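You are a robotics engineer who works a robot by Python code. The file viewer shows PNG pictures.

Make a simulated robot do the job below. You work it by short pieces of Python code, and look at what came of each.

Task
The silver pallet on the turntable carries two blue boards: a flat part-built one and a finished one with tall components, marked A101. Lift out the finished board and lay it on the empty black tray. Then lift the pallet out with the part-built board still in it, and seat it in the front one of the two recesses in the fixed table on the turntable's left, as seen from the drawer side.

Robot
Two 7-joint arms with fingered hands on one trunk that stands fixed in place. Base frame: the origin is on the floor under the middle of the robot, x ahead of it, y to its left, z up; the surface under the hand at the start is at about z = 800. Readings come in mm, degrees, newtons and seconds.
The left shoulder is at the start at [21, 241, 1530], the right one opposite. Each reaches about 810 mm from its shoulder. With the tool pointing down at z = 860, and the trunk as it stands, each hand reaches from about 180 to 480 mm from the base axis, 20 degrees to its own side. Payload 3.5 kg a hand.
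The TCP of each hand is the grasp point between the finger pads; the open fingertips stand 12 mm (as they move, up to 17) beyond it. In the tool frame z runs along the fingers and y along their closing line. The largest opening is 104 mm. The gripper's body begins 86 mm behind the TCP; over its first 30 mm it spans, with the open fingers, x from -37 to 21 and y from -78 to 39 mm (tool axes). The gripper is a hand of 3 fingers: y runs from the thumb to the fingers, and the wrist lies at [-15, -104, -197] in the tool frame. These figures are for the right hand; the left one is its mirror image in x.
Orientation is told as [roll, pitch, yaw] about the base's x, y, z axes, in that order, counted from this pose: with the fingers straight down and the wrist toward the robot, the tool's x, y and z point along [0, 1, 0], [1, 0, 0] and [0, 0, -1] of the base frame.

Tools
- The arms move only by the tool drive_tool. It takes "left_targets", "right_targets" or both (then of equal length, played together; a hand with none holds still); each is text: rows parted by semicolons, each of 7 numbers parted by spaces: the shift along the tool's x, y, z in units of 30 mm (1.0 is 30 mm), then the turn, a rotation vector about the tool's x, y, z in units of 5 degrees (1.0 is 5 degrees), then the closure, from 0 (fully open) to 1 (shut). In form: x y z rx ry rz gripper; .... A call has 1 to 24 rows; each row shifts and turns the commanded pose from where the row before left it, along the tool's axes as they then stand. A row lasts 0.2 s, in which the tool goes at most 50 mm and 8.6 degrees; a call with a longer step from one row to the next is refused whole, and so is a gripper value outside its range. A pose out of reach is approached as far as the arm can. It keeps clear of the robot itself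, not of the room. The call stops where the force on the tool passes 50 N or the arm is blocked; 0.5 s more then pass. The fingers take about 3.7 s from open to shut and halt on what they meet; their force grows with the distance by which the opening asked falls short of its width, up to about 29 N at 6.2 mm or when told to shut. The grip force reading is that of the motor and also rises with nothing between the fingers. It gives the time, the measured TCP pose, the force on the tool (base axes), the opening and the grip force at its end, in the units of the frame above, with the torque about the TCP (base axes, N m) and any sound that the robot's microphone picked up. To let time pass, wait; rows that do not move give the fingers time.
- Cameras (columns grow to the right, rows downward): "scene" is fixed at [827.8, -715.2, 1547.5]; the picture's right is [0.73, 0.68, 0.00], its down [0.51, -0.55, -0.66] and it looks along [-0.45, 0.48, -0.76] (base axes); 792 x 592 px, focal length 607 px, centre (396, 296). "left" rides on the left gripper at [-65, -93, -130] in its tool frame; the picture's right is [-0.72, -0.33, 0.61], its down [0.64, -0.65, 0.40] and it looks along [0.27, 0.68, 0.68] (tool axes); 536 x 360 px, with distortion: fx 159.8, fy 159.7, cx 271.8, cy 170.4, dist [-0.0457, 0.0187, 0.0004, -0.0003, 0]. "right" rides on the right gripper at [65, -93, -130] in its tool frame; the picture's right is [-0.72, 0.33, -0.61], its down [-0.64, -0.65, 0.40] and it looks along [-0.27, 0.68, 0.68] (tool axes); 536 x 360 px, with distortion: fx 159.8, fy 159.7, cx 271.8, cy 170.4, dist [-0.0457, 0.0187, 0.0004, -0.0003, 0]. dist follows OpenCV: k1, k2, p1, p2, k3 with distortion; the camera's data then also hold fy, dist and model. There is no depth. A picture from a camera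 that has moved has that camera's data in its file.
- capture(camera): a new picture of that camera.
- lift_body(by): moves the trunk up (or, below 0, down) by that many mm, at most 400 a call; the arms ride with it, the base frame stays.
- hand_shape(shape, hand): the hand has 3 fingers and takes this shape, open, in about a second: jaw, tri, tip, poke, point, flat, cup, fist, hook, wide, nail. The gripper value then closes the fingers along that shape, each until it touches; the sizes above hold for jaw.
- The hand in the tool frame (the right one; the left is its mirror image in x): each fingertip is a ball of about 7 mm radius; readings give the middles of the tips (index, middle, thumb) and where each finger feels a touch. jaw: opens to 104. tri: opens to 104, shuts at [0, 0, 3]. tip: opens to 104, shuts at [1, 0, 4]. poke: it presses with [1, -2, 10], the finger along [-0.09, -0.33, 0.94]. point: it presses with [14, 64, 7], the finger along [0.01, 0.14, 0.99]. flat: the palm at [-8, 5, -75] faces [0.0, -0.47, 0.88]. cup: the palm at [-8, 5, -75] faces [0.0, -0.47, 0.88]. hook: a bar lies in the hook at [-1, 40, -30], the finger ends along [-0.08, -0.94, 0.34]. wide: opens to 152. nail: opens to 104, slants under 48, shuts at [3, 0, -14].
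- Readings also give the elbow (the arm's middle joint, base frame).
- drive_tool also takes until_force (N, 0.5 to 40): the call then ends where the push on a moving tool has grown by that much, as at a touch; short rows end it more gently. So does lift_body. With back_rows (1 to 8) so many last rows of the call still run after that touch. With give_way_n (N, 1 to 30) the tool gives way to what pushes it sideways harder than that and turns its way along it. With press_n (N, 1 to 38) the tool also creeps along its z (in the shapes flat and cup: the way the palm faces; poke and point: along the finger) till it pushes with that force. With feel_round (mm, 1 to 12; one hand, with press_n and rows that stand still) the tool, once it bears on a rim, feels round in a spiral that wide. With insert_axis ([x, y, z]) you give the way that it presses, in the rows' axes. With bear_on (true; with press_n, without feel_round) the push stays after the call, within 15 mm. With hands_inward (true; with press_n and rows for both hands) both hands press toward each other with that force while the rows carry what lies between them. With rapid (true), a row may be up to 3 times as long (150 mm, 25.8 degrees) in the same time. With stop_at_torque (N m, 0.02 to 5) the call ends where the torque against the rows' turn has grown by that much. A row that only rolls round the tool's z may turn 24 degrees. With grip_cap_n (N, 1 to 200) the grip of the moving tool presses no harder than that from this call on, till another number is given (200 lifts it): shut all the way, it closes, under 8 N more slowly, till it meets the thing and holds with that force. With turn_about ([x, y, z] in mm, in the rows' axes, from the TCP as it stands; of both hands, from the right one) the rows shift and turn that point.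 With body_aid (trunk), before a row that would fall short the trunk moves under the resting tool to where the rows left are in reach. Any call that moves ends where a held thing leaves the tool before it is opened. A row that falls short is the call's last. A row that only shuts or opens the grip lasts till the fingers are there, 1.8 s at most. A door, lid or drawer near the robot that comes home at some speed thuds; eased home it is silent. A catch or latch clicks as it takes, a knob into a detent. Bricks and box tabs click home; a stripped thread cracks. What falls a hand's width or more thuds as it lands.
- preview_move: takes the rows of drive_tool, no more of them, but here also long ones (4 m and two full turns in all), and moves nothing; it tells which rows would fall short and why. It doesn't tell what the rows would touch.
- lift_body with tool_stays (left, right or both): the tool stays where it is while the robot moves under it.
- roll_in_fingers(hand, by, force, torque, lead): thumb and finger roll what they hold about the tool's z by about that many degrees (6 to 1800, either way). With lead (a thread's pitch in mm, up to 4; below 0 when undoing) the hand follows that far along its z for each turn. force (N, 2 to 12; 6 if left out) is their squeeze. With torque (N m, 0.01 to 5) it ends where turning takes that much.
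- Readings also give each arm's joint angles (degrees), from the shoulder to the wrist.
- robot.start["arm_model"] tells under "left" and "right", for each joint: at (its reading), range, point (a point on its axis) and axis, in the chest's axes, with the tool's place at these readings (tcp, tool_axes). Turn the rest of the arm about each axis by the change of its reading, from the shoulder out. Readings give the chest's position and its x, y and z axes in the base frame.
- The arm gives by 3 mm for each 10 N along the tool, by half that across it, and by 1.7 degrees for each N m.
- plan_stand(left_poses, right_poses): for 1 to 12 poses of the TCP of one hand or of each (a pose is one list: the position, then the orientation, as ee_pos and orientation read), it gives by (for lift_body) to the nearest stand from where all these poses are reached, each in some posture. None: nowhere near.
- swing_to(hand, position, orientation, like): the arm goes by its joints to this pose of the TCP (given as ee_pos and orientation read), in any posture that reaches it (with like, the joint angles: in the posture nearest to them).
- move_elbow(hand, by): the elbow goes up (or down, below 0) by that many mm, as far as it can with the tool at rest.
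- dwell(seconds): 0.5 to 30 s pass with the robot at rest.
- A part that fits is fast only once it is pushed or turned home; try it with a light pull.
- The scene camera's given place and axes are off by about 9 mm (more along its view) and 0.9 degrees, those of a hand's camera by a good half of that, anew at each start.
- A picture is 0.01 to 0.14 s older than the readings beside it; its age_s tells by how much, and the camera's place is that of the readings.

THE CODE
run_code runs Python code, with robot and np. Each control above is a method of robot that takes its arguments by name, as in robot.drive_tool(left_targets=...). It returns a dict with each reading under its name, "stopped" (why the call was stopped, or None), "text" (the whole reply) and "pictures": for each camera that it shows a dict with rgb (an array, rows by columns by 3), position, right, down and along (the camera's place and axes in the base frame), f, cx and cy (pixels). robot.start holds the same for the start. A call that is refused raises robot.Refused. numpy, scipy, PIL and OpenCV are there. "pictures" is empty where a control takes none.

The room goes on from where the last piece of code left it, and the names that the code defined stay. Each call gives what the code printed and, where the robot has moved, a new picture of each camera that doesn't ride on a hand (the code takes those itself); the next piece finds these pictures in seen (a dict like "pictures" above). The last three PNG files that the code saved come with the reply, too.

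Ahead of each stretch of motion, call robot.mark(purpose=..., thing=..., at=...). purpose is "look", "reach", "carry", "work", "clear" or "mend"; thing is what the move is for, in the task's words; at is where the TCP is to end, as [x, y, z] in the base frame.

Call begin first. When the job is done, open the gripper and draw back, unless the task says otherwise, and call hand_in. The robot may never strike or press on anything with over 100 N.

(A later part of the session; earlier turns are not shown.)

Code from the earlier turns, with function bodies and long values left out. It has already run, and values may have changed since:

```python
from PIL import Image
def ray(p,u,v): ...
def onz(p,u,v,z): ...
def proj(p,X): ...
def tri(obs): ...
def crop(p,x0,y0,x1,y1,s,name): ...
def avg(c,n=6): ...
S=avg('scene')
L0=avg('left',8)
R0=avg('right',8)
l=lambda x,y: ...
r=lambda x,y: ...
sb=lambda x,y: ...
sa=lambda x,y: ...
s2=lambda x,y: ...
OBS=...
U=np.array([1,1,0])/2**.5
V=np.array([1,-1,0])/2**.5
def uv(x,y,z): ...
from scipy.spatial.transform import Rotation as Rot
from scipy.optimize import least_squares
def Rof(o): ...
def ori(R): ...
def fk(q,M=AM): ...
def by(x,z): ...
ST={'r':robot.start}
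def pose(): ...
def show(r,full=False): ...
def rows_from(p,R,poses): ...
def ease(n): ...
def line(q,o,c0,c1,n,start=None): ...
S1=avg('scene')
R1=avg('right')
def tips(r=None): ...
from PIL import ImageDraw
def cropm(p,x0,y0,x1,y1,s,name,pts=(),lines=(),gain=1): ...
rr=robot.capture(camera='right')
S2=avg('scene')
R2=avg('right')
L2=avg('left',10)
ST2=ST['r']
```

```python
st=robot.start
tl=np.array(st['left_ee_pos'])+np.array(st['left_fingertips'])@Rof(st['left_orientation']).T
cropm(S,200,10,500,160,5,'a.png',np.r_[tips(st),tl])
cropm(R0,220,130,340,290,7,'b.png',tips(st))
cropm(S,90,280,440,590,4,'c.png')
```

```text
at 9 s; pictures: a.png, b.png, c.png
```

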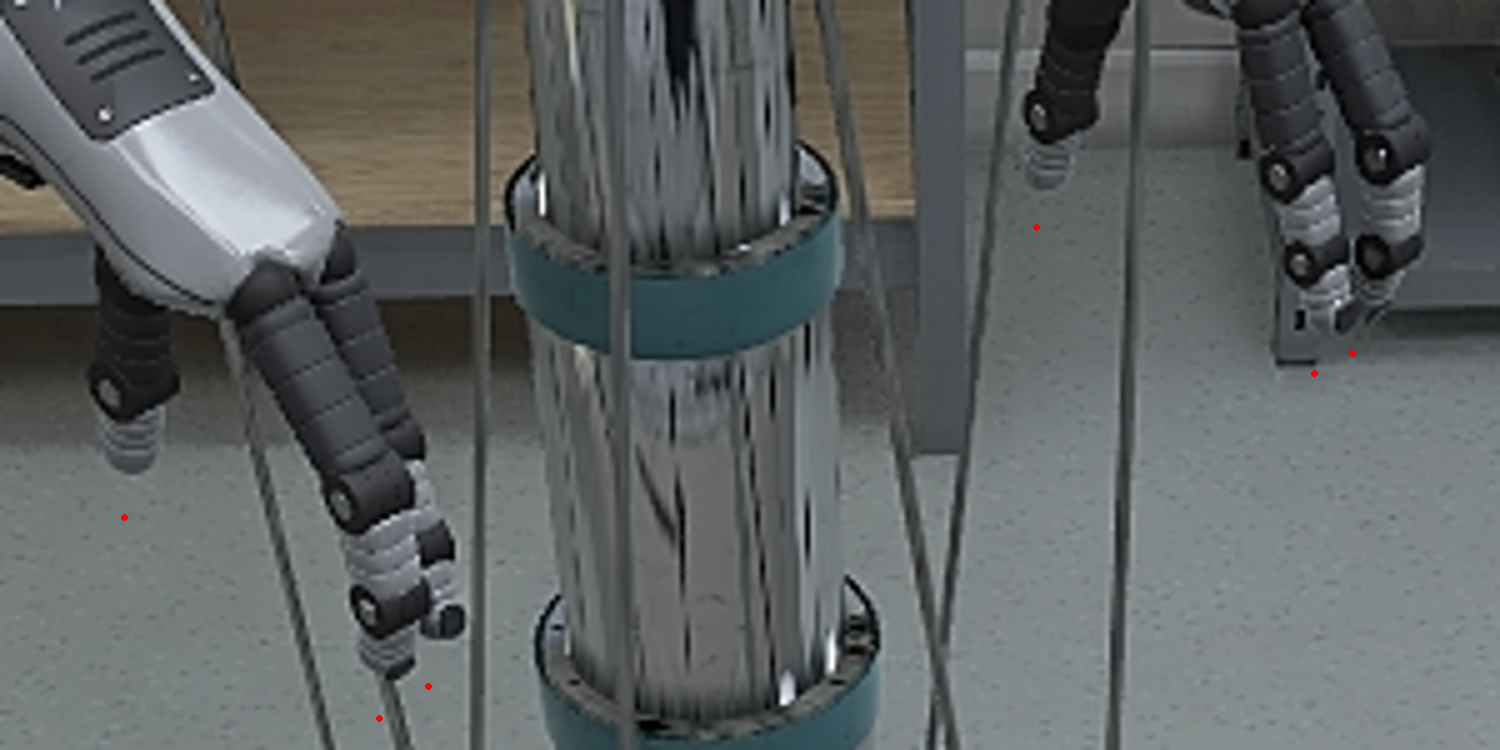

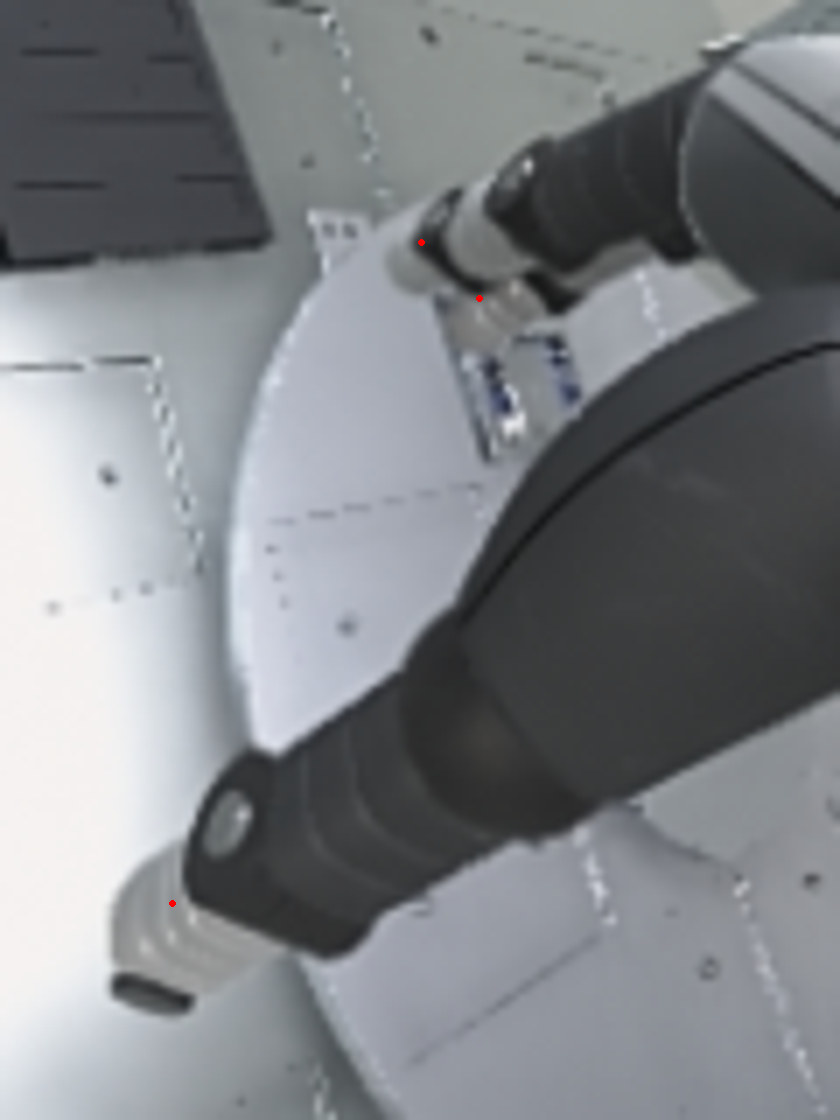

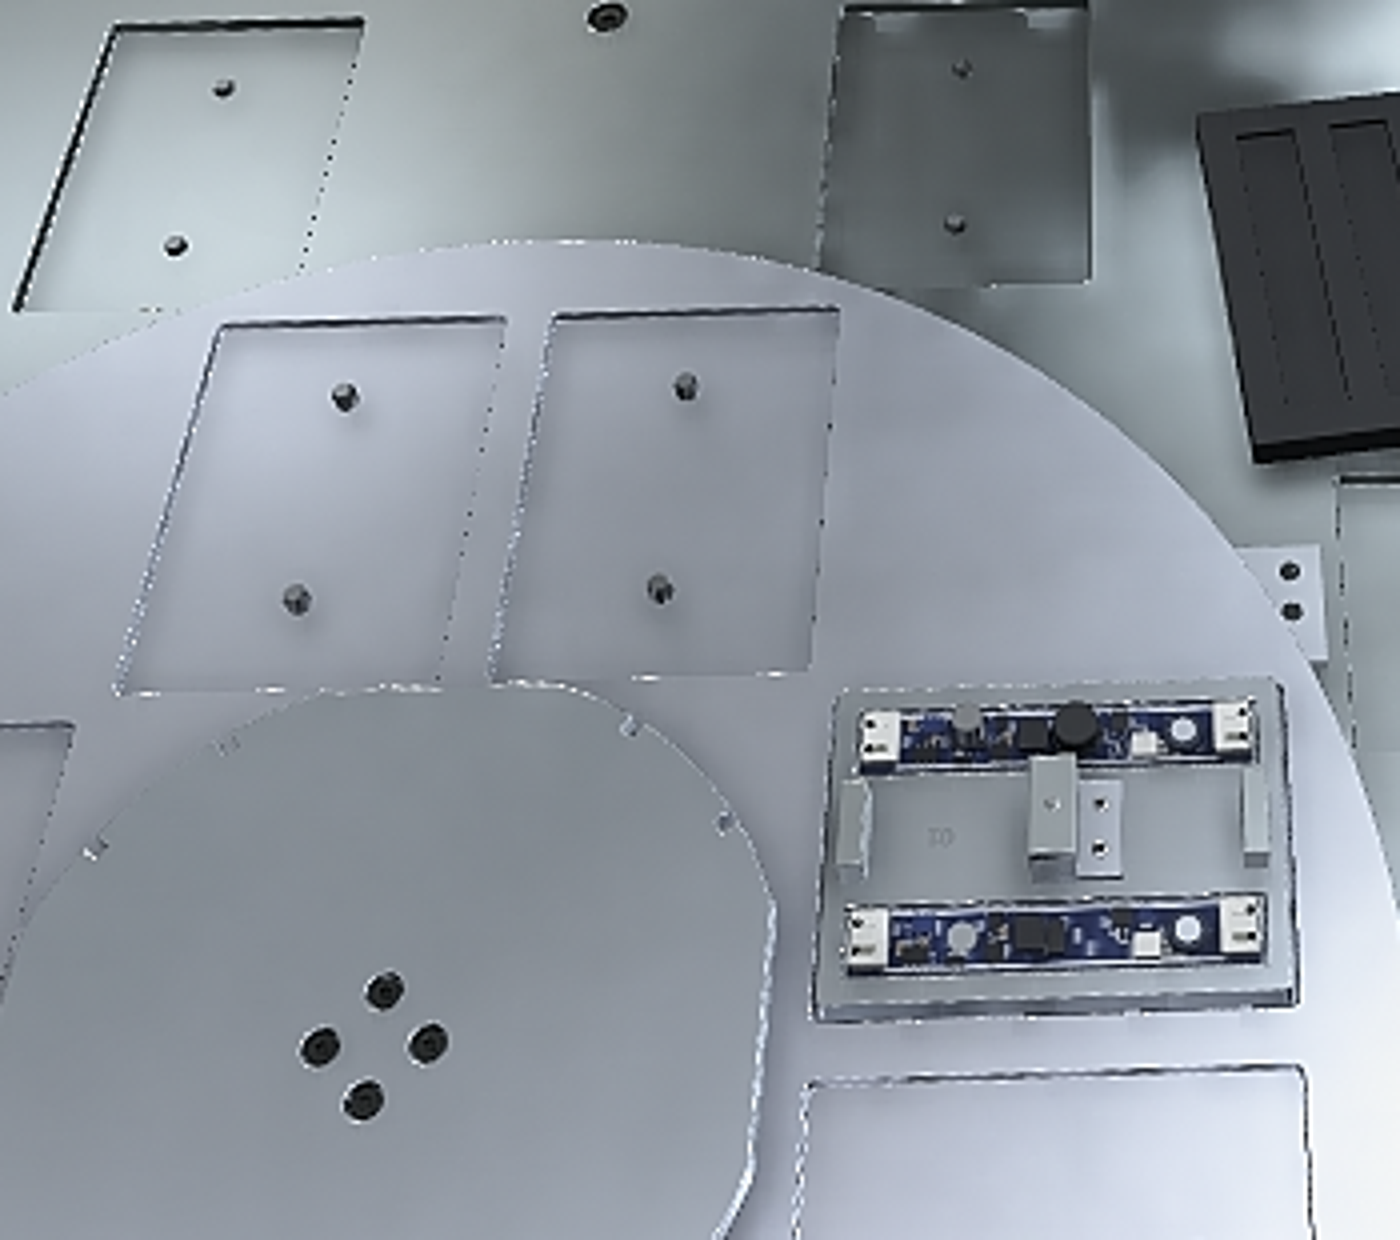

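```python
for p,n,i in [(S,'s',None),(S1,'s',None),(S2,'s',None),(L0,'l','L0'),(R0,'r','R0'),(R1,'r','R1'),(R2,'r','R2')]: p['cam']=n;p['id']=i
def mk(p,x0,y0,s): return lambda x,y:(p,x0+x/s,y0+y/s)
rb=mk(R2,230,110,7);rc=mk(R2,70,30,6);r3=mk(R2,0,0,3);sc=mk(S,90,280,4)
def add(k,*o): OBS.setdefault(k,[]).extend(o)
add('pinA',rb(82,317));add('pinB',rb(70,155));add('h1',rb(80,414));add('h2',rb(118,421));add('b1',rb(325,187));add('b2',rb(311,115))
add('tr1',rc(439,803));add('tr2',rc(477,234));add('tr3',rc(874,382));add('tr4',rc(933,831))
add('p1',rc(118,1162));add('p2',rc(534,1147));add('pl1',rc(1047,318))
add('tp1',r3(650,812));add('tp2',sc(659,586),r3(767,786));add('tp3',sc(297,597),r3(788,1021))
add('c1',sc(385,991),rb(577,1179));add('c2',sc(428,1043),rb(594,1115));add('c3',sc(363,1101),rb(630,1154));add('c4',sc(320,1047),rb(616,1219))
add('conR',rb(327,766));add('conL',rb(268,461));add('cyl',sa(741,203),rb(312,587))
add('s1',s2(961,555),rc(236,339),l(254,940))
add('k1',sc(1089,281),rc(677,975),l(787,619))
add('rc1',sb(868,700),rc(926,522));add('rc2',sb(949,1108),rc(1108,589),l(288,476))
GROUPS={'pin':['pinA','pinB','p1','p2','p3','p4'],'tray':['tr1','tr2','tr3','tr4'],'tab':['b1','b2','b3','s1','k1','rc1','rc2'],'h':['h1','h2'],'c':['c1','c2','c3','c4'],'con':['conL','conR','conL2'],'tp':['tp1','tp2','tp3']}
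f=mk(S2,230,210,9);g=mk(S,200,10,5);h=mk(R0,220,130,7)
T2=tips(ST2);T0=tips(robot.start)
KN=[(f(355,628),T2[2],1.0),(f(790,945),T2[1],1.2),(g(130,447),T0[2],1.0),(g(385,652),T0[1],1.0),(g(438,617),T0[0],1.2),(g(1046,168),tl[2],1.5),(g(1327,310),tl[0],1.5),
 (rb(318,467),T2[0],1.0),(rb(385,525),T2[1],1.0),(h(415,265),T0[0],1.5),(h(476,322),T0[1],1.5)]
CAL={}
def corr(p,cal=None):
    cal=cal or CAL
    d=np.array(cal[p['cam']]); e=cal.get(p['id'],np.zeros(6))
    M=np.array([p['right'],p['down'],p['along']]).T
    u,_,vt=np.linalg.svd(M);M=u@vt
    q=dict(p);q['position']=p['position']+M@(d[:3]+e[:3]);M=M@Rot.from_rotvec(np.radians(d[3:6]+e[3:6])).as_matrix()
    q['right'],q['down'],q['along']=M.T;q['f']=p['f']*(1+d[6]/100)
    if 'fy' in p:q['fy']=p['fy']*(1+d[6]/100)
    return q
def BA(verbose=True):
    global CAL,PT
    names=list(OBS);pics={}
    for o in [x for k in names for x in OBS[k]]+[k[0] for k in KN]: pics[id(o[0])]=o[0]
    ids=sorted({p['id'] for p in pics.values() if p['id']})
    def un(x):
        cal={c:x[7*i:7*i+7] for i,c in enumerate('slr')}
        for i,k in enumerate(ids):cal[k]=x[21+6*i:27+6*i]
        return cal,dict(zip(names,x[21+6*len(ids):].reshape(-1,3)))
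    def res(x):
        cal,pt=un(x);cp={k:corr(p,cal) for k,p in pics.items()}
        out=[cal['s']/[6,6,10,.6,.6,.6,.3],cal['l']/[3,3,5,.35,.35,.35,.3],cal['r']/[3,3,5,.35,.35,.35,.3]]
        out+=[cal[k]/[.5,.5,.5,.1,.1,.1] for k in ids]
        by={}
        for k in names:
            for p,u,v in OBS[k]: by.setdefault(id(p),[]).append((*pt[k],u,v,.45))
        for (p,u,v),X,s in KN: by.setdefault(id(p),[]).append((*X,u,v,s))
        for k,a in by.items():
            a=np.array(a);out.append(((proj(cp[k],a[:,:3])-a[:,3:5])/a[:,5:]).ravel())
        for g in GROUPS.values():
            z=np.array([pt[k][2] for k in g]);out.append((z-z.mean())/.3)
        return np.concatenate(out)
    x0=np.r_[np.zeros(21+6*len(ids)),np.concatenate([tri(OBS[k])[0] for k in names])]
    s=least_squares(res,x0,loss='soft_l1',f_scale=1.5,x_scale='jac',max_nfev=40)
    CAL,PT=un(s.x);sd=un(np.sqrt(np.diag(np.linalg.inv(s.jac.T@s.jac))))[1]
    print('cost',s.cost,len(s.fun)-len(x0))
    for k in CAL:print(k,[round(float(a),2) for a in CAL[k]])
    if verbose:
      for k in names:print(k,PT[k],sd[k],[np.round(proj(corr(p),PT[k])[0]-[u,v],1).tolist() for p,u,v in OBS[k]])
      print([np.round(proj(corr(p),X)[0]-[u,v],1).tolist() for (p,u,v),X,s in KN])
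BA()
```

```text
cost 32.31509822367726 143
s [-0.52, 9.94, 5.42, -0.4, -0.12, -0.11, 0.04]
l [-0.08, -2.39, -4.61, -0.24, -0.09, -0.04, 0.01]
r [-2.63, -4.48, -2.18, -0.06, 0.5, -0.69, -0.19]
L0 [-0.0, -0.06, -0.04, -0.02, -0.01, -0.0]
R0 [0.21, 0.08, -0.18, 0.0, 0.02, -0.03]
R2 [-0.28, -0.18, 0.16, -0.01, 0.01, -0.0]
pinA [ 614.6 -382.3  794.5] [1.4 1.2 1.5] [[-0.2, 0.1], [-0.1, -0.2], [-0.2, -0.1], [-0.1, -0.3]]
pinB [ 669.7 -327.2  794.5] [1.5 1.4 1.5] [[-0.2, 0.2], [-0.2, 0.2], [-0.1, -0.2], [-0.0, -0.1]]
tr1 [ 415.9 -291.6  812.5] [1.  1.1 1.5] [[-0.2, -0.0], [-0.0, -0.1], [0.6, 0.4], [-0.2, -0.6]]
tr2 [ 560.7 -112.7  812.6] [1.4 1.8 1.5] [[-0.1, 0.0], [-0.7, -0.5], [0.2, 0.3]]
tr3 [ 676.  -205.2  812.7] [1.6 1.6 1.5] [[-0.1, 0.4], [-0.5, 0.1], [-0.1, 0.4], [-0.4, -0.0]]
tr4 [ 532.6 -384.9  812.5] [1.1 1.  1.5] [[0.2, -0.2], [0.1, -0.2], [0.4, -0.0], [-0.1, 0.2]]
h1 [ 572.  -410.3  806.1] [1.2 1.1 1.6] [[-0.0, -0.1], [0.0, -0.1], [-0.1, -0.1], [0.1, -0.0]]
h2 [ 582.6 -421.   806.2] [1.3 1.1 1.6] [[-0.2, 0.1], [-0.2, 0.0], [-0.2, 0.0], [-0.1, -0.1]]
b1 [ 793.2 -407.5  799. ] [1.9 1.5 1.6] [[0.0, -0.0], [0.1, 0.3], [0.4, 0.0], [-0.0, -0.0]]
b2 [ 825.4 -375.7  799. ] [2.  1.6 1.6] [[0.2, -0.1], [0.1, 0.0], [0.0, 0.3], [0.1, 0.3]]
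p1 [ 319.9 -327.6  794.5] [0.9 1.  1.6] [[0.4, -0.1], [0.2, 0.1], [0.3, 0.2], [-0.0, 0.0]]
p2 [ 375.3 -382.9  794.4] [0.9 0.9 1.5] [[0.1, -0.1], [-0.0, -0.3], [0.0, -0.0], [-0.1, 0.1]]
b3 [ 197.2 -410.1  799. ] [1.2 1.2 1.6] [[0.0, 0.1], [-0.1, 0.0]]
p3 [ 112.7 -536.1  794.5] [1.4 1.4 1.6] [[-0.0, 0.1], [-0.1, 0.0]]
p4 [ 167.7 -591.7  794.5] [1.5 1.4 1.6] [[0.1, 0.1], [-0.0, 0.2]]
tp1 [ 375.  -506.8  821. ] [1.  1.  1.5] [[-0.0, -0.1], [0.1, -0.1], [-0.0, -0.0]]
conL [ 604.6 -473.1  833.7] [1.4 1.1 1.6] [[0.5, -0.3], [0.3, 0.0], [2.1, 0.6]]
conR [ 527.6 -550.6  833.8] [1.2 1.1 1.5] [[-0.1, -0.0], [-0.1, 0.3], [0.3, 0.1]]
conL2 [ 648.7 -517.7  833.9] [1.5 1.2 1.6] [[0.1, 0.1], [0.4, 0.3]]
hand [ 588.8 -534.2  852.4] [1.4 1.1 1.7] [[0.2, 0.0], [0.3, 0.0]]
pl1 [ 839.5 -191.   808.8] [2.1 2.2 2.1] [[-0.1, 0.1], [-0.1, -0.6], [0.0, 0.0]]
tp2 [ 429.8 -562.   821. ] [1.1 1.1 1.5] [[-0.1, 0.1], [-0.2, -0.1]]
tp3 [ 346.4 -645.2  821. ] [1.2 1.3 1.5] [[-0.1, -0.0], [-0.1, -0.1]]
c1 [ 484.8 -699.8  839.5] [1.4 1.4 1.5] [[-0.1, -0.0], [-0.0, -0.1]]
c2 [ 506.1 -699.8  839.5] [1.4 1.4 1.5] [[0.0, 0.0], [-0.0, 0.0]]
c3 [ 506.1 -721.3  839.5] [1.4 1.5 1.5] [[0.1, -0.0], [0.1, 0.1]]
c4 [ 484.8 -721.2  839.5] [1.4 1.5 1.5] [[-0.0, 0.0], [-0.0, -0.0]]
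cyl [ 570.3 -507.4  839.4] [1.3 1.1 1.7] [[-0.1, 0.0], [-0.0, -0.1]]
s1 [ 472.7 -132.4  799.1] [1.2 1.7 1.6] [[0.3, -0.1], [0.0, 0.5], [0.1, 0.3]]
k1 [ 433.7 -368.9  798.9] [1.  1.  1.6] [[-0.3, -0.1], [-0.1, -0.0], [-0.4, -0.6]]
rc1 [ 656.9 -269.7  799. ] [1.5 1.5 1.6] [[-0.1, 0.0], [0.0, -0.2]]
rc2 [ 728.7 -341.3  799. ] [1.7 1.4 1.6] [[-0.1, 0.0], [-0.1, -0.0], [-0.3, -0.2]]
[[0.4, -0.0], [0.6, 0.2], [-0.5, 0.6], [-0.2, -0.4], [-1.0, 0.3], [0.3, -1.0], [0.0, -0.2], [-0.3, -0.5], [-0.9, -0.1], [1.2, 0.1], [0.5, -0.1]]
at 9 s; pictures: none, as the robot has not moved
```

```python
yaw=30
Rg=Rof([0,0,yaw])
G=PT['cyl']+Rg@[2.5,-1.5,0]
p0,Rs=pose()
n=10;w=Rot.from_matrix(Rs.T@Rg).as_rotvec();tgt=np.array([G[0],G[1],876.])
ps=[]
for i,s in enumerate(ease(n)):
    q=p0+s*(tgt-p0);q[2]+=18*np.sin(np.pi*s)
    ps.append((q,Rs@Rot.from_rotvec(s*w).as_matrix(),0.74))
ps+=[ps[-1]]*2
rows=rows_from(p0,Rs,ps)
print(robot.preview_move(right_targets=rows)['text'],tgt)
robot.mark(purpose='reach',thing='finished board A101',at=[float(G[0]),float(G[1]),841])
show(robot.drive_tool(right_targets=rows))
def snap(i):
    s=avg('scene');r=avg('right',8);s['cam']='s';s['id']=None;r['cam']='r';r['id']='R%d'%i;return s,r,ST['r']
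S3,R3,ST3=snap(3)
cropm(corr(S3),285,390,435,545,8,'a.png',tips())
cropm(corr(R3),200,130,340,280,8,'b.png',tips())
crop(R3,0,0,536,360,3,'c.png')
```

```text
every row is in reach
right fingertips at the last pose, as now bent (base frame): [[600.0, -481.0, 871.0], [609.0, -496.0, 871.0], [531.0, -528.0, 873.0]] [ 567.7 -505.9  876. ]
clock: 11.3
right_ee_pos: [568.7, -507.3, 876.9]
right_orientation: [0.2, 0.3, 30.0]
right_contact_force: [0.3, 0.1, -0.1]
right_mean force: [0.37, -0.35, -0.04]
right_wrist_torque: [-0.06, 0.03, 0.01]
right_grip_width: 24.5
right_grasp_force: 0.1
right_shape: jaw
right_fingertips: [[6.2, 19.1, 4.2], [-10.1, 19.5, 4.7], [0.0, -20.9, 2.8]]
right_joint angles: [55.8, 60.7, -24.6, 65.4, 85.1, -73.3, -41.5]
right_elbow: [219.8, -497.9, 1034.7]
right joints allow a turn about the tool's z of: [170.0, -30.0]
trunk travel left (down, up): [-224.0, 530.0]
chest position: [70.0, -0.7, 1129.9]
chest axes: [[0.9806, 0.0, -0.196], [0.0, 1.0, 0.0], [0.196, 0.0, 0.9806]]
stopped: None
at 11 s; pictures: scene, a.png, b.png, c.png
```

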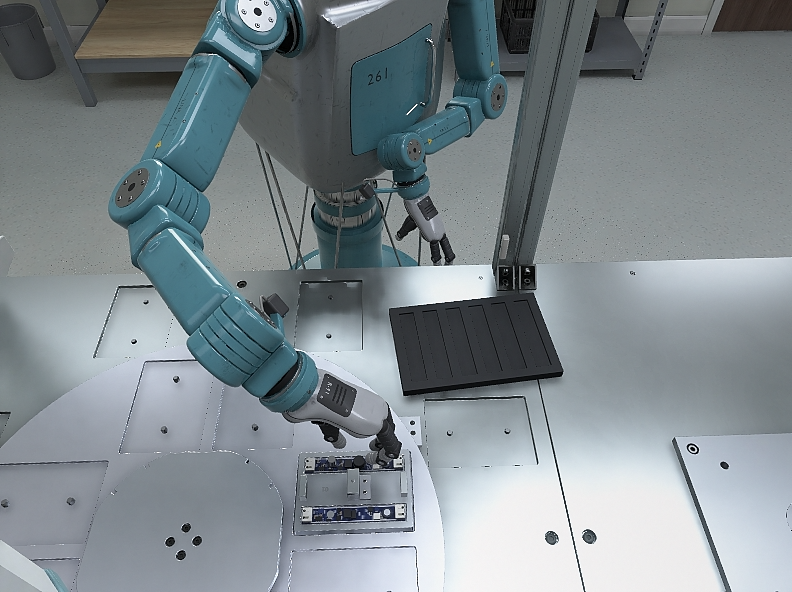

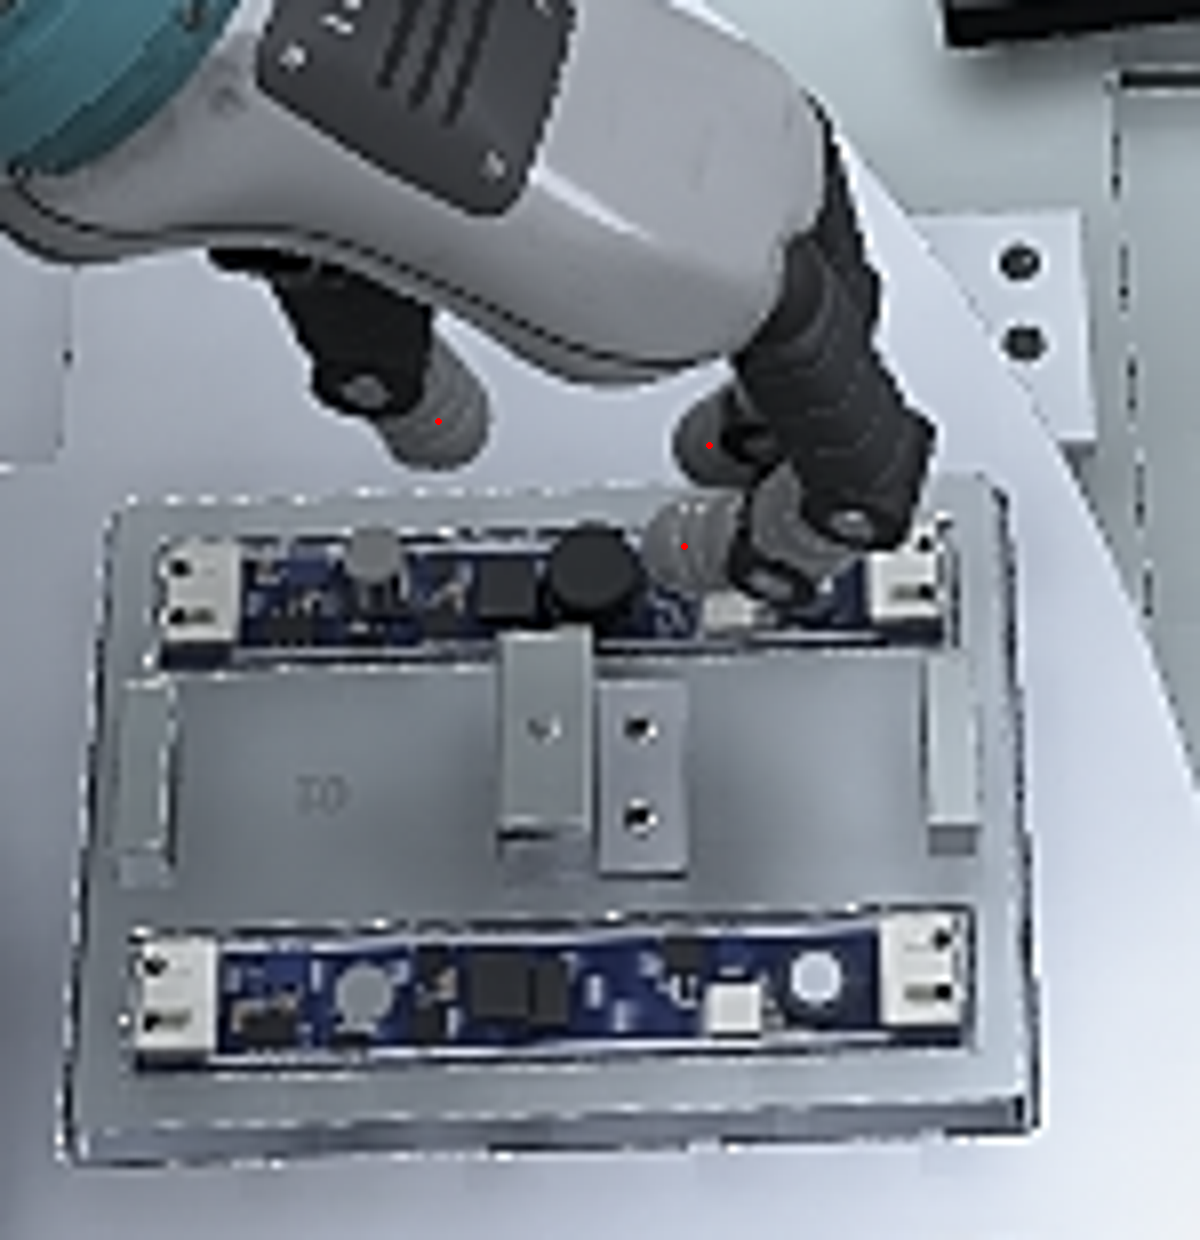

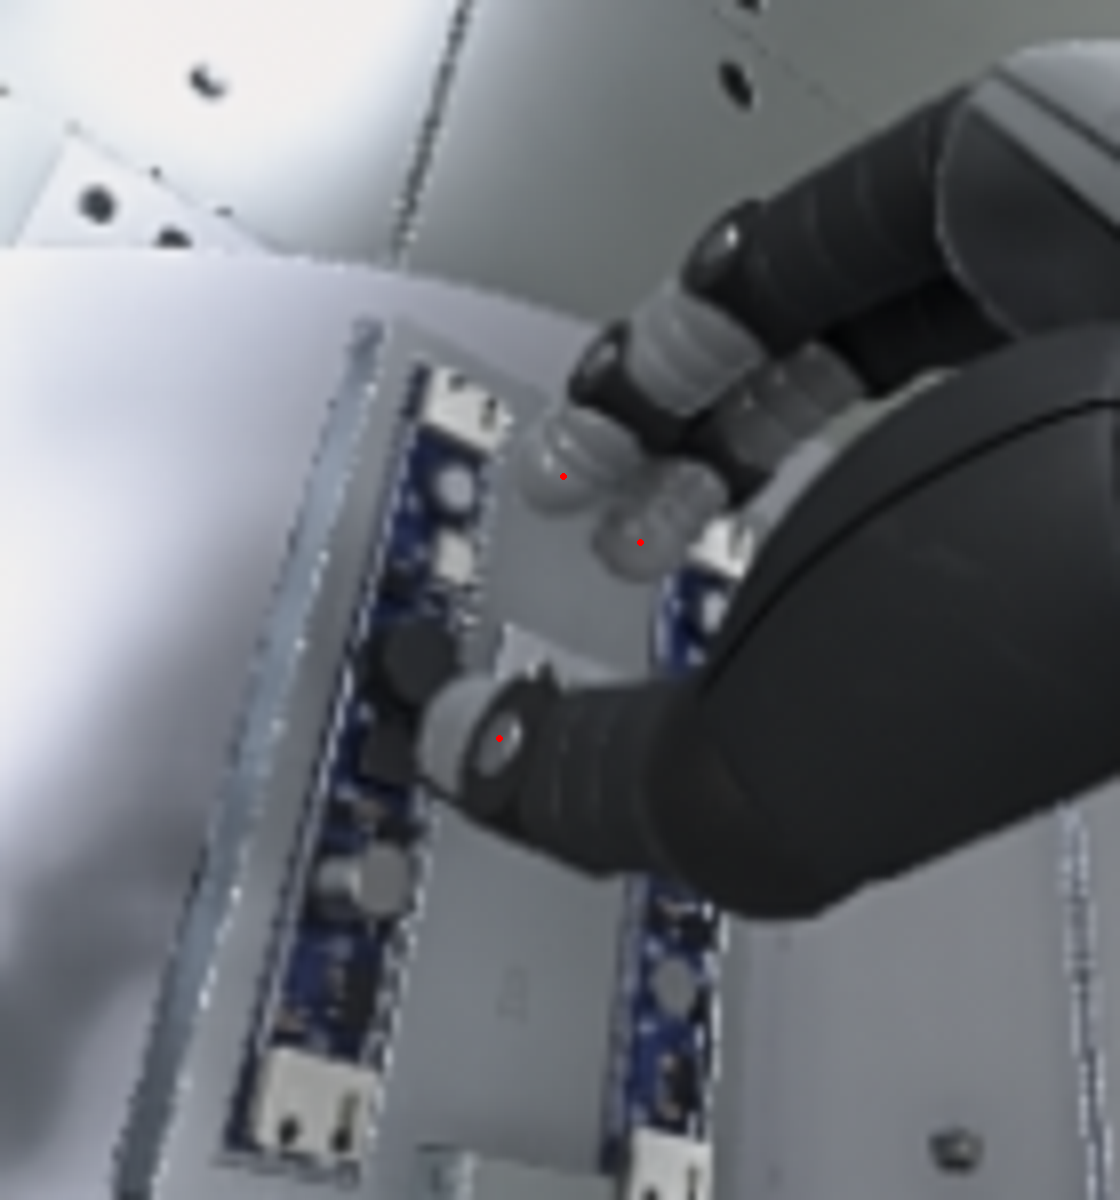

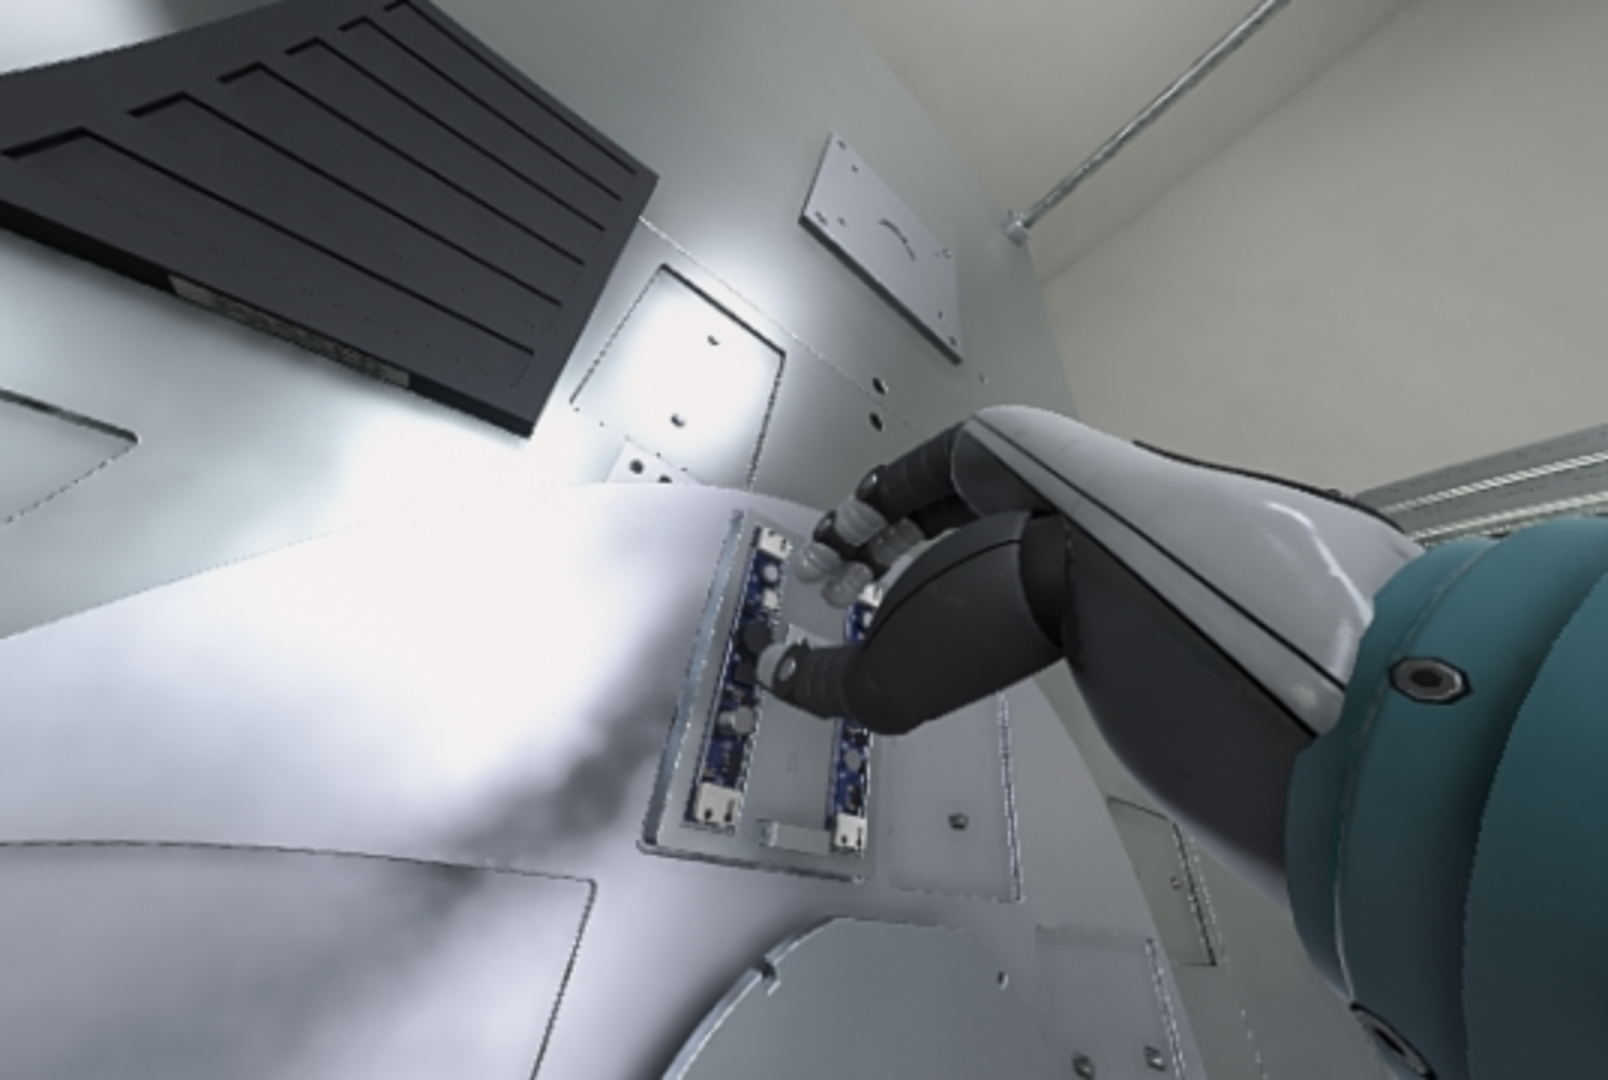

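```python
a3=mk(S3,285,390,8);b3=mk(R3,200,130,8);c3=mk(R3,0,0,3)
add('pinA',b3(208,80));add('pinB',c3(714,339));add('h1',b3(98,204));add('b1',b3(737,84));add('b2',c3(880,385))
add('tr3',c3(658,178));add('tr4',c3(533,423));add('k1',c3(139,437));add('rc1',c3(664,264));add('rc2',c3(786,352));add('pl1',c3(802,213))
add('cyl',b3(420,657));add('cap',sa(466,192),b3(383,878));add('conR',b3(318,1103));OBS['conL']=OBS['conL'][:2]+[b3(468,402)]
add('cap2',sa(1008,224),b3(455,486));add('wh',sa(909,256),b3(455,558));add('pad',sa(455,740),b3(677,984))
add('d1',sa(224,209),b3(289,1133));add('d2',sa(222,272),b3(341,1137));add('d3',sa(1157,181),b3(459,382));add('chip',sa(634,232),b3(392,745))
add('ten',sa(403,493),b3(513,992));add('rc3',sb(268,717),c3(571,402));add('tk',sc(810,673),c3(596,881))
GROUPS['tab'].append('rc3')
T3=tips(ST3)
KN+=[(a3(437,420),T3[2],.8),(a3(713,445),T3[0],.8),(a3(685,545),T3[1],.8),(b3(558,474),T3[0],.6),(b3(632,541),T3[1],.6)]
BA()
C0=PT['hand']
def uvz(X): d=np.array(X)-C0;return np.array([d@U,d@V,X[2]])
for k in ['cyl','cap','cap2','wh','pad','d1','d2','d3','chip','ten','conL','conR','conL2','tk']:print(k,uvz(PT[k]))
Rt=Rof(ST3['right_orientation']);pt=np.array(ST3['right_ee_pos'])
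cropm(R3,225,185,275,255,16,'a.png',gain=1.8)
cropm(S,320,448,385,480,20,'b.png',gain=1.8)
```

```text
cost 33.798515796047596 191
s [-0.75, 9.97, 5.26, -0.41, -0.1, -0.09, 0.04]
l [-0.26, -2.77, -4.12, -0.18, -0.03, -0.1, 0.01]
r [-1.65, -4.47, -1.34, -0.09, 0.47, -0.62, -0.25]
L0 [-0.01, -0.07, -0.04, -0.01, -0.0, -0.01]
R0 [0.24, 0.03, -0.16, 0.03, 0.05, -0.06]
R2 [-0.35, -0.2, -0.02, 0.0, 0.02, -0.02]
R3 [0.05, 0.07, 0.16, -0.04, -0.04, 0.04]
pinA [ 615.  -383.1  795.4] [0.7 0.7 1. ] [[-0.2, 0.2], [-0.1, -0.2], [-0.2, -0.1], [0.0, -0.4], [-0.1, -0.1]]
pinB [ 670.1 -327.8  795.4] [0.8 0.9 1. ] [[-0.1, 0.1], [-0.2, 0.2], [-0.1, -0.3], [0.1, -0.2], [-0.2, 0.3]]
tr1 [ 416.4 -292.2  813.1] [0.7 0.8 1. ] [[-0.2, 0.0], [-0.0, -0.1], [0.6, 0.4], [-0.2, -0.6]]
tr2 [ 561.2 -113.6  813.2] [1.  1.3 1. ] [[-0.1, 0.0], [-0.7, -0.5], [0.2, 0.3]]
tr3 [ 676.4 -206.3  813.2] [0.9 1.1 1. ] [[-0.1, 0.6], [-0.5, 0.1], [-0.1, 0.5], [-0.3, 0.1], [0.1, -0.4]]
tr4 [ 532.8 -385.4  813.1] [0.6 0.6 1. ] [[0.2, -0.2], [0.1, -0.0], [0.4, -0.0], [-0.1, 0.2], [0.1, 0.0]]
h1 [ 572.3 -410.9  806.9] [0.6 0.6 1. ] [[-0.1, -0.0], [0.0, 0.0], [-0.1, -0.1], [0.2, -0.0], [0.0, -0.1]]
h2 [ 582.9 -421.6  806.9] [0.7 0.7 1. ] [[-0.2, 0.1], [-0.2, 0.1], [-0.2, -0.0], [-0.0, -0.1]]
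b1 [ 793.4 -408.3  799.9] [1.  0.8 1. ] [[-0.0, 0.1], [0.1, 0.3], [0.4, -0.0], [0.1, -0.0], [-0.2, -0.2]]
b2 [ 825.5 -376.4  800. ] [1.1 0.9 1. ] [[0.2, -0.1], [0.1, 0.0], [0.0, 0.2], [0.2, 0.2], [-0.4, 0.4]]
p1 [ 320.6 -328.2  795.4] [0.7 0.8 1. ] [[0.4, -0.1], [0.1, 0.0], [0.4, 0.2], [-0.0, 0.0]]
p2 [ 375.9 -383.4  795.3] [0.7 0.7 1. ] [[0.1, -0.1], [-0.1, -0.3], [0.0, -0.0], [-0.1, 0.1]]
b3 [ 197.9 -410.5  799.9] [1. 1. 1.] [[0.0, 0.1], [-0.1, 0.0]]
p3 [ 113.5 -536.3  795.4] [1.1 1.2 1. ] [[0.0, 0.0], [-0.0, 0.0]]
p4 [ 168.4 -591.9  795.4] [1.1 1.1 1. ] [[0.1, 0.1], [0.1, 0.2]]
tp1 [ 375.4 -507.1  821.6] [0.7 0.7 1. ] [[-0.0, -0.0], [0.1, -0.1], [-0.0, 0.0]]
conL [ 605.3 -473.9  835.2] [0.7 0.6 0.9] [[0.6, -0.3], [0.3, -0.2], [0.0, 0.4]]
conR [ 528.2 -551.1  835.2] [0.6 0.5 0.9] [[-0.0, -0.1], [-0.1, 0.2], [0.7, -0.1], [-0.1, 0.1]]
conL2 [ 649.1 -518.3  835.3] [0.8 0.7 0.9] [[0.1, 0.0], [0.4, 0.2]]
hand [ 589.2 -534.7  853.6] [0.8 0.6 1.3] [[0.2, 0.0], [0.3, 0.0]]
pl1 [ 839.6 -191.8  809.6] [1.2 1.5 1.5] [[-0.1, -0.0], [-0.2, -0.6], [0.0, -0.0], [0.1, 0.2]]
tp2 [ 430.1 -562.3  821.6] [0.8 0.7 1. ] [[-0.1, 0.1], [-0.1, -0.1]]
tp3 [ 346.8 -645.4  821.6] [0.8 0.8 1. ] [[-0.0, -0.0], [0.0, -0.0]]
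c1 [ 484.9 -700.   839.8] [0.9 0.8 1.1] [[-0.0, -0.0], [0.0, -0.1]]
c2 [ 506.2 -700.   839.8] [0.8 0.8 1.1] [[0.0, 0.0], [-0.0, 0.1]]
c3 [ 506.2 -721.5  839.8] [0.9 0.8 1.1] [[0.1, 0.0], [0.1, 0.2]]
c4 [ 484.9 -721.4  839.8] [0.9 0.8 1.1] [[0.0, 0.0], [-0.0, 0.0]]
cyl [ 570.2 -507.6  839.3] [0.6 0.5 1. ] [[-0.1, 0.0], [-0.3, -0.1], [0.1, -0.0]]
s1 [ 473.3 -133.3  800. ] [0.9 1.2 1. ] [[0.3, -0.1], [0.0, 0.4], [0.1, 0.3]]
k1 [ 434.2 -369.7  799.8] [0.6 0.7 1. ] [[-0.4, -0.1], [-0.0, 0.0], [-0.3, -0.7], [0.0, -0.2]]
rc1 [ 657.2 -270.7  799.9] [0.9 1.  1. ] [[-0.2, 0.1], [0.1, -0.2], [0.1, -0.3]]
rc2 [ 728.8 -341.8  799.9] [0.9 0.9 1. ] [[-0.0, -0.2], [-0.1, -0.1], [-0.4, -0.1], [0.2, 0.4]]
cap [ 546.2 -530.6  843.2] [0.6 0.5 1. ] [[0.0, -0.0], [0.0, 0.0]]
cap2 [ 594.7 -485.8  835. ] [0.7 0.6 1. ] [[-0.1, 0.0], [-0.0, -0.1]]
wh [ 588.5 -496.8  834.2] [0.6 0.6 1. ] [[-0.0, 0.0], [-0.0, -0.0]]
pad [ 591.3 -575.7  833.3] [0.7 0.6 1. ] [[-0.1, 0.0], [-0.0, -0.1]]
d1 [ 522.9 -551.   836.4] [0.6 0.5 1. ] [[-0.3, 0.0], [-0.0, -0.2]]
d2 [ 528.9 -556.2  835.7] [0.6 0.5 1. ] [[-0.0, 0.0], [-0.0, -0.0]]
d3 [ 604.8 -469.5  836.4] [0.7 0.6 1. ] [[-0.0, 0.0], [-0.0, -0.0]]
chip [ 561.7 -517.5  834.6] [0.6 0.6 1. ] [[0.2, -0.1], [0.0, 0.2]]
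ten [ 564.1 -559.   831.2] [0.6 0.6 1. ] [[0.0, -0.0], [0.0, 0.0]]
rc3 [ 558.3 -369.2  800. ] [0.7 0.8 1. ] [[0.2, 0.0], [-0.2, 0.2]]
tk [ 489.3 -548.8  821.1] [0.6 0.6 1.2] [[-0.4, 0.0], [-0.0, -0.2]]
[[0.5, -0.1], [0.7, 0.1], [-0.6, 0.5], [-0.2, -0.5], [-1.0, 0.2], [0.2, -1.0], [-0.1, -0.3], [-0.9, -0.5], [-1.4, -0.2], [0.5, 0.1], [-0.1, -0.1], [0.3, 0.1], [-0.3, -0.1], [0.1, 0.1], [0.1, 0.1], [0.5, 0.1]]
cyl [  5.7 -32.6 839.3]
cap [-27.6 -33.3 843.2]
cap2 [ 38.5 -30.7 835. ]
wh [ 26.3 -27.4 834.2]
pad [-27.5  30.4 833.3]
d1 [-58.4 -35.4 836.4]
d2 [-57.8 -27.4 835.7]
d3 [ 57.1 -35.1 836.4]
chip [ -7.3 -31.6 834.6]
ten [-35.   -0.6 831.2]
conL [ 54.4 -31.6 835.2]
conR [-54.8 -31.6 835.2]
conL2 [ 53.9  30.7 835.3]
tk [-80.7 -60.7 821.1]
at 11 s; pictures: a.png, b.png
```

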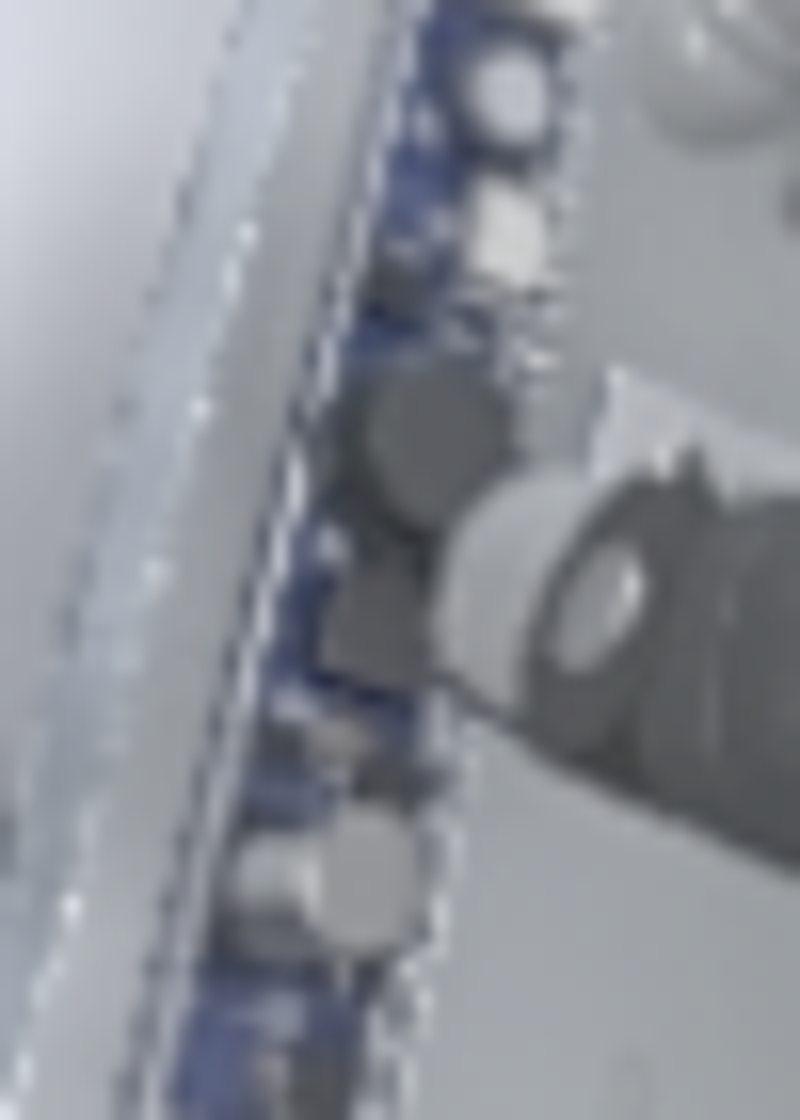

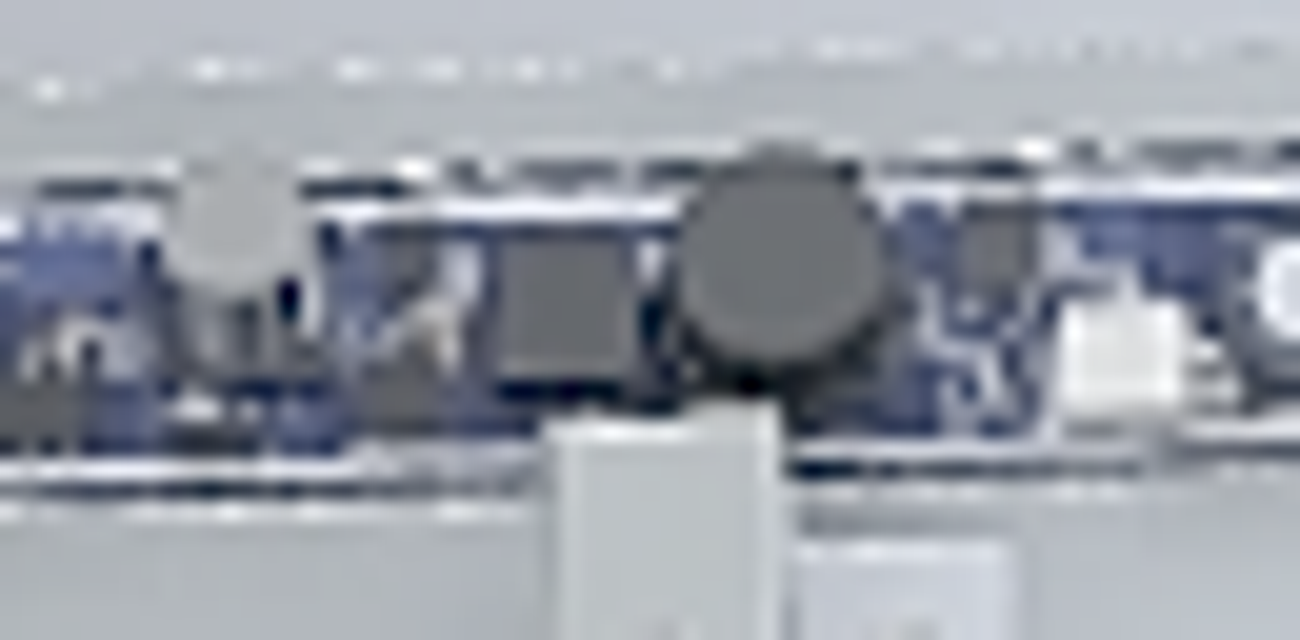

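```python
def tool_at_x(o,x,st=ST3):
    Rt=Rof(st['right_orientation']);pt=np.array(st['right_ee_pos'])
    a,d=ray(corr(o[0]),o[1],o[2]);a=Rt.T@(a-pt);d=Rt.T@d
    return a+d*(x-a[0])/d[0]
for n,o,xs in [('iDIP+',b3(602,357),[12,14,16,18]),('iDIP-',a3(757,436),[-2,0,2]),('iPIP+',b3(722,242),[16,18,20,22]),('mDIP-',a3(765,582),[-17,-19,-21]),('mPIP-',a3(852,518),[-20,-22,-24]),('tIP+',b3(499,742),[8,10,12,14]),('tIP-',a3(366,388),[-6,-8,-10])]:
    print(n,[tool_at_x(o,x) for x in xs])
cs=corr(S)
def suv(x,y,z): o=sa(x,y);return uvz(onz(cs,o[1],o[2],z))
for n,(x,y,z) in dict(h1=(625,288,853.6),h2=(742,285,853.6),h3=(740,527,853.6),h4=(620,530,853.6),hb=(630,607,830),
  p1=(150,125,830),p2=(1240,95,830),p3=(1285,868,830),p4=(98,912,830),ch1=(600,200,834),ch2=(668,268,834),cL=(689,207,839.3),cR=(791,207,839.3),cT=(740,154,839.3),cB=(740,259,839.3),w1=(880,230,834),w2=(940,288,834)).items(): print(n,suv(x,y,z))
cr=corr(R3)
for z in (828,830,832): print(z,[uvz(onz(cr,*b3(x,y)[1:],z)) for x,y in [(322,556),(205,995),(348,680),(268,1025),(418,935),(398,1025)]],suv(600,112,z),suv(600,893,z))
```

```text
iDIP+ [array([12. , 33.8, -4.9]), array([14. , 29.4, -9.2]), array([ 16. ,  25.1, -13.6]), array([ 18. ,  20.7, -17.9])]
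iDIP- [array([ -2. ,  28.7, -18.7]), array([  0. ,  28.1, -14.5]), array([  2. ,  27.5, -10.4])]
iPIP+ [array([ 16. ,  37. , -32.6]), array([ 18. ,  32.1, -36.2]), array([ 20. ,  27.3, -39.9]), array([ 22. ,  22.5, -43.5])]
mDIP- [array([-17. ,  33.4,  -4.4]), array([-19. ,  33.9,  -8.8]), array([-21. ,  34.5, -13.3])]
mPIP- [array([-20. ,  47. , -37.5]), array([-22. ,  47.5, -41.8]), array([-24. ,  48. , -46.1])]
tIP+ [array([  8. , -29.9, -14. ]), array([ 10. , -31.9, -17.8]), array([ 12. , -33.9, -21.6]), array([ 14. , -35.9, -25.3])]
tIP- [array([ -6. , -29. , -15.4]), array([ -8. , -28.1, -19.6]), array([-10. , -27.1, -23.8])]
h1 [ -7.2 -15.4 853.6]
h2 [  6.7 -15.3 853.6]
h3 [  6.7  14.4 853.6]
h4 [ -7.2  14.3 853.6]
hb [ -7.5  13.9 830. ]
p1 [-68.9 -50.1 830. ]
p2 [ 68.2 -49.5 830. ]
p3 [ 68.7  47.4 830. ]
p4 [-68.1  47.7 830. ]
ch1 [-11.9 -36.1 834. ]
ch2 [ -3.3 -26.9 834. ]
cL [ -0.5 -32.3 839.3]
cR [ 12.  -31.9 839.3]
cT [  5.7 -39.1 839.3]
cB [  5.8 -25.3 839.3]
w1 [ 22.8 -31.  834. ]
w2 [ 30.  -23.2 834. ]
828 [array([ 19.9, -48. , 828. ]), array([-44.8, -47.7, 828. ]), array([  2.4, -38.3, 828. ]), array([-46.5, -37.7, 828. ]), array([-30.3, -17. , 828. ]), array([-42.6, -17.5, 828. ])] [-12.6 -50.9 828. ] [-10.5  46.8 828. ]
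830 [array([ 19. , -48.9, 830. ]), array([-45. , -48.6, 830. ]), array([  1.6, -39.2, 830. ]), array([-46.7, -38.6, 830. ]), array([-30.7, -18.2, 830. ]), array([-42.9, -18.7, 830. ])] [-12.4 -49.9 830. ] [-10.4  47.5 830. ]
832 [array([ 18. , -49.7, 832. ]), array([-45.3, -49.4, 832. ]), array([  0.9, -40.2, 832. ]), array([-46.9, -39.6, 832. ]), array([-31.1, -19.4, 832. ]), array([-43.1, -19.9, 832. ])] [-12.3 -48.9 832. ] [-10.3  48.3 832. ]
at 11 s; pictures: none, as the robot has not moved
```

```python
def W(u,v,z): X=C0+u*U+v*V;return np.array([X[0],X[1],z])
CY=W(5.7,-32.4,839.3)
Rg=Rof([0,0,20]);G=CY+Rg@[4,-1,0];G[2]=847.5
p0,Rs=pose();w=Rot.from_matrix(Rs.T@Rg).as_rotvec()
ps=[]
e=ease(7)
for i,s in enumerate(e):
    s2_=min(1,s*1.7);q=p0+s2_*(G-p0);q[2]=p0[2]+s*(G[2]-p0[2])
    ps.append((q,Rs@Rot.from_rotvec(s2_*w).as_matrix(),0.82))
robot.mark(purpose='reach',thing='finished board A101',at=[float(G[0]),float(G[1]),842.5])
show(robot.drive_tool(right_targets=rows_from(p0,Rs,ps),until_force=4))
print(G,[uvz(t) for t in tips()])
S4,R4,ST4=snap(4)
def circ(c,r,n=24): a=np.linspace(0,2*np.pi,n+1);return np.array(c)+r*np.c_[np.cos(a),np.sin(a),0*a]
cropm(corr(S4),310,420,410,505,12,'a.png',tips(),[circ(CY,6.4)],gain=1.3)
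cropm(corr(R4),220,150,310,250,12,'b.png',tips(),[circ(CY,6.4)],gain=1.5)
```

```text
clock: 13.1
right_ee_pos: [566.6, -502.5, 845.7]
right_orientation: [-0.1, -0.3, 20.1]
right_contact_force: [0.9, -0.5, -0.2]
right_wrist_torque: [-0.02, -0.01, -0.01]
right_grip_width: 19.2
right_grasp_force: 0.0
right_shape: jaw
right_fingertips: [[6.0, 16.0, 4.2], [-10.8, 16.6, 4.0], [0.0, -17.5, 2.6]]
right_joint angles: [47.4, 62.4, -23.9, 72.3, 80.9, -63.6, -28.3]
right_elbow: [200.4, -503.9, 1021.5]
right joints allow a turn about the tool's z of: [150.0, -40.0]
trunk travel left (down, up): [-224.0, 530.0]
chest position: [70.1, -0.7, 1129.8]
chest axes: [[0.9806, 0.0, -0.1961], [0.0, 1.0, 0.0], [0.1961, 0.0, 0.9806]]
stopped: None
[ 568.1 -504.3  847.5] [array([ 23.8, -37.5, 841.6]), array([ 17.3, -22. , 841.8]), array([ -9.1, -46.1, 843. ])]
at 13 s; pictures: scene, a.png, b.png
```

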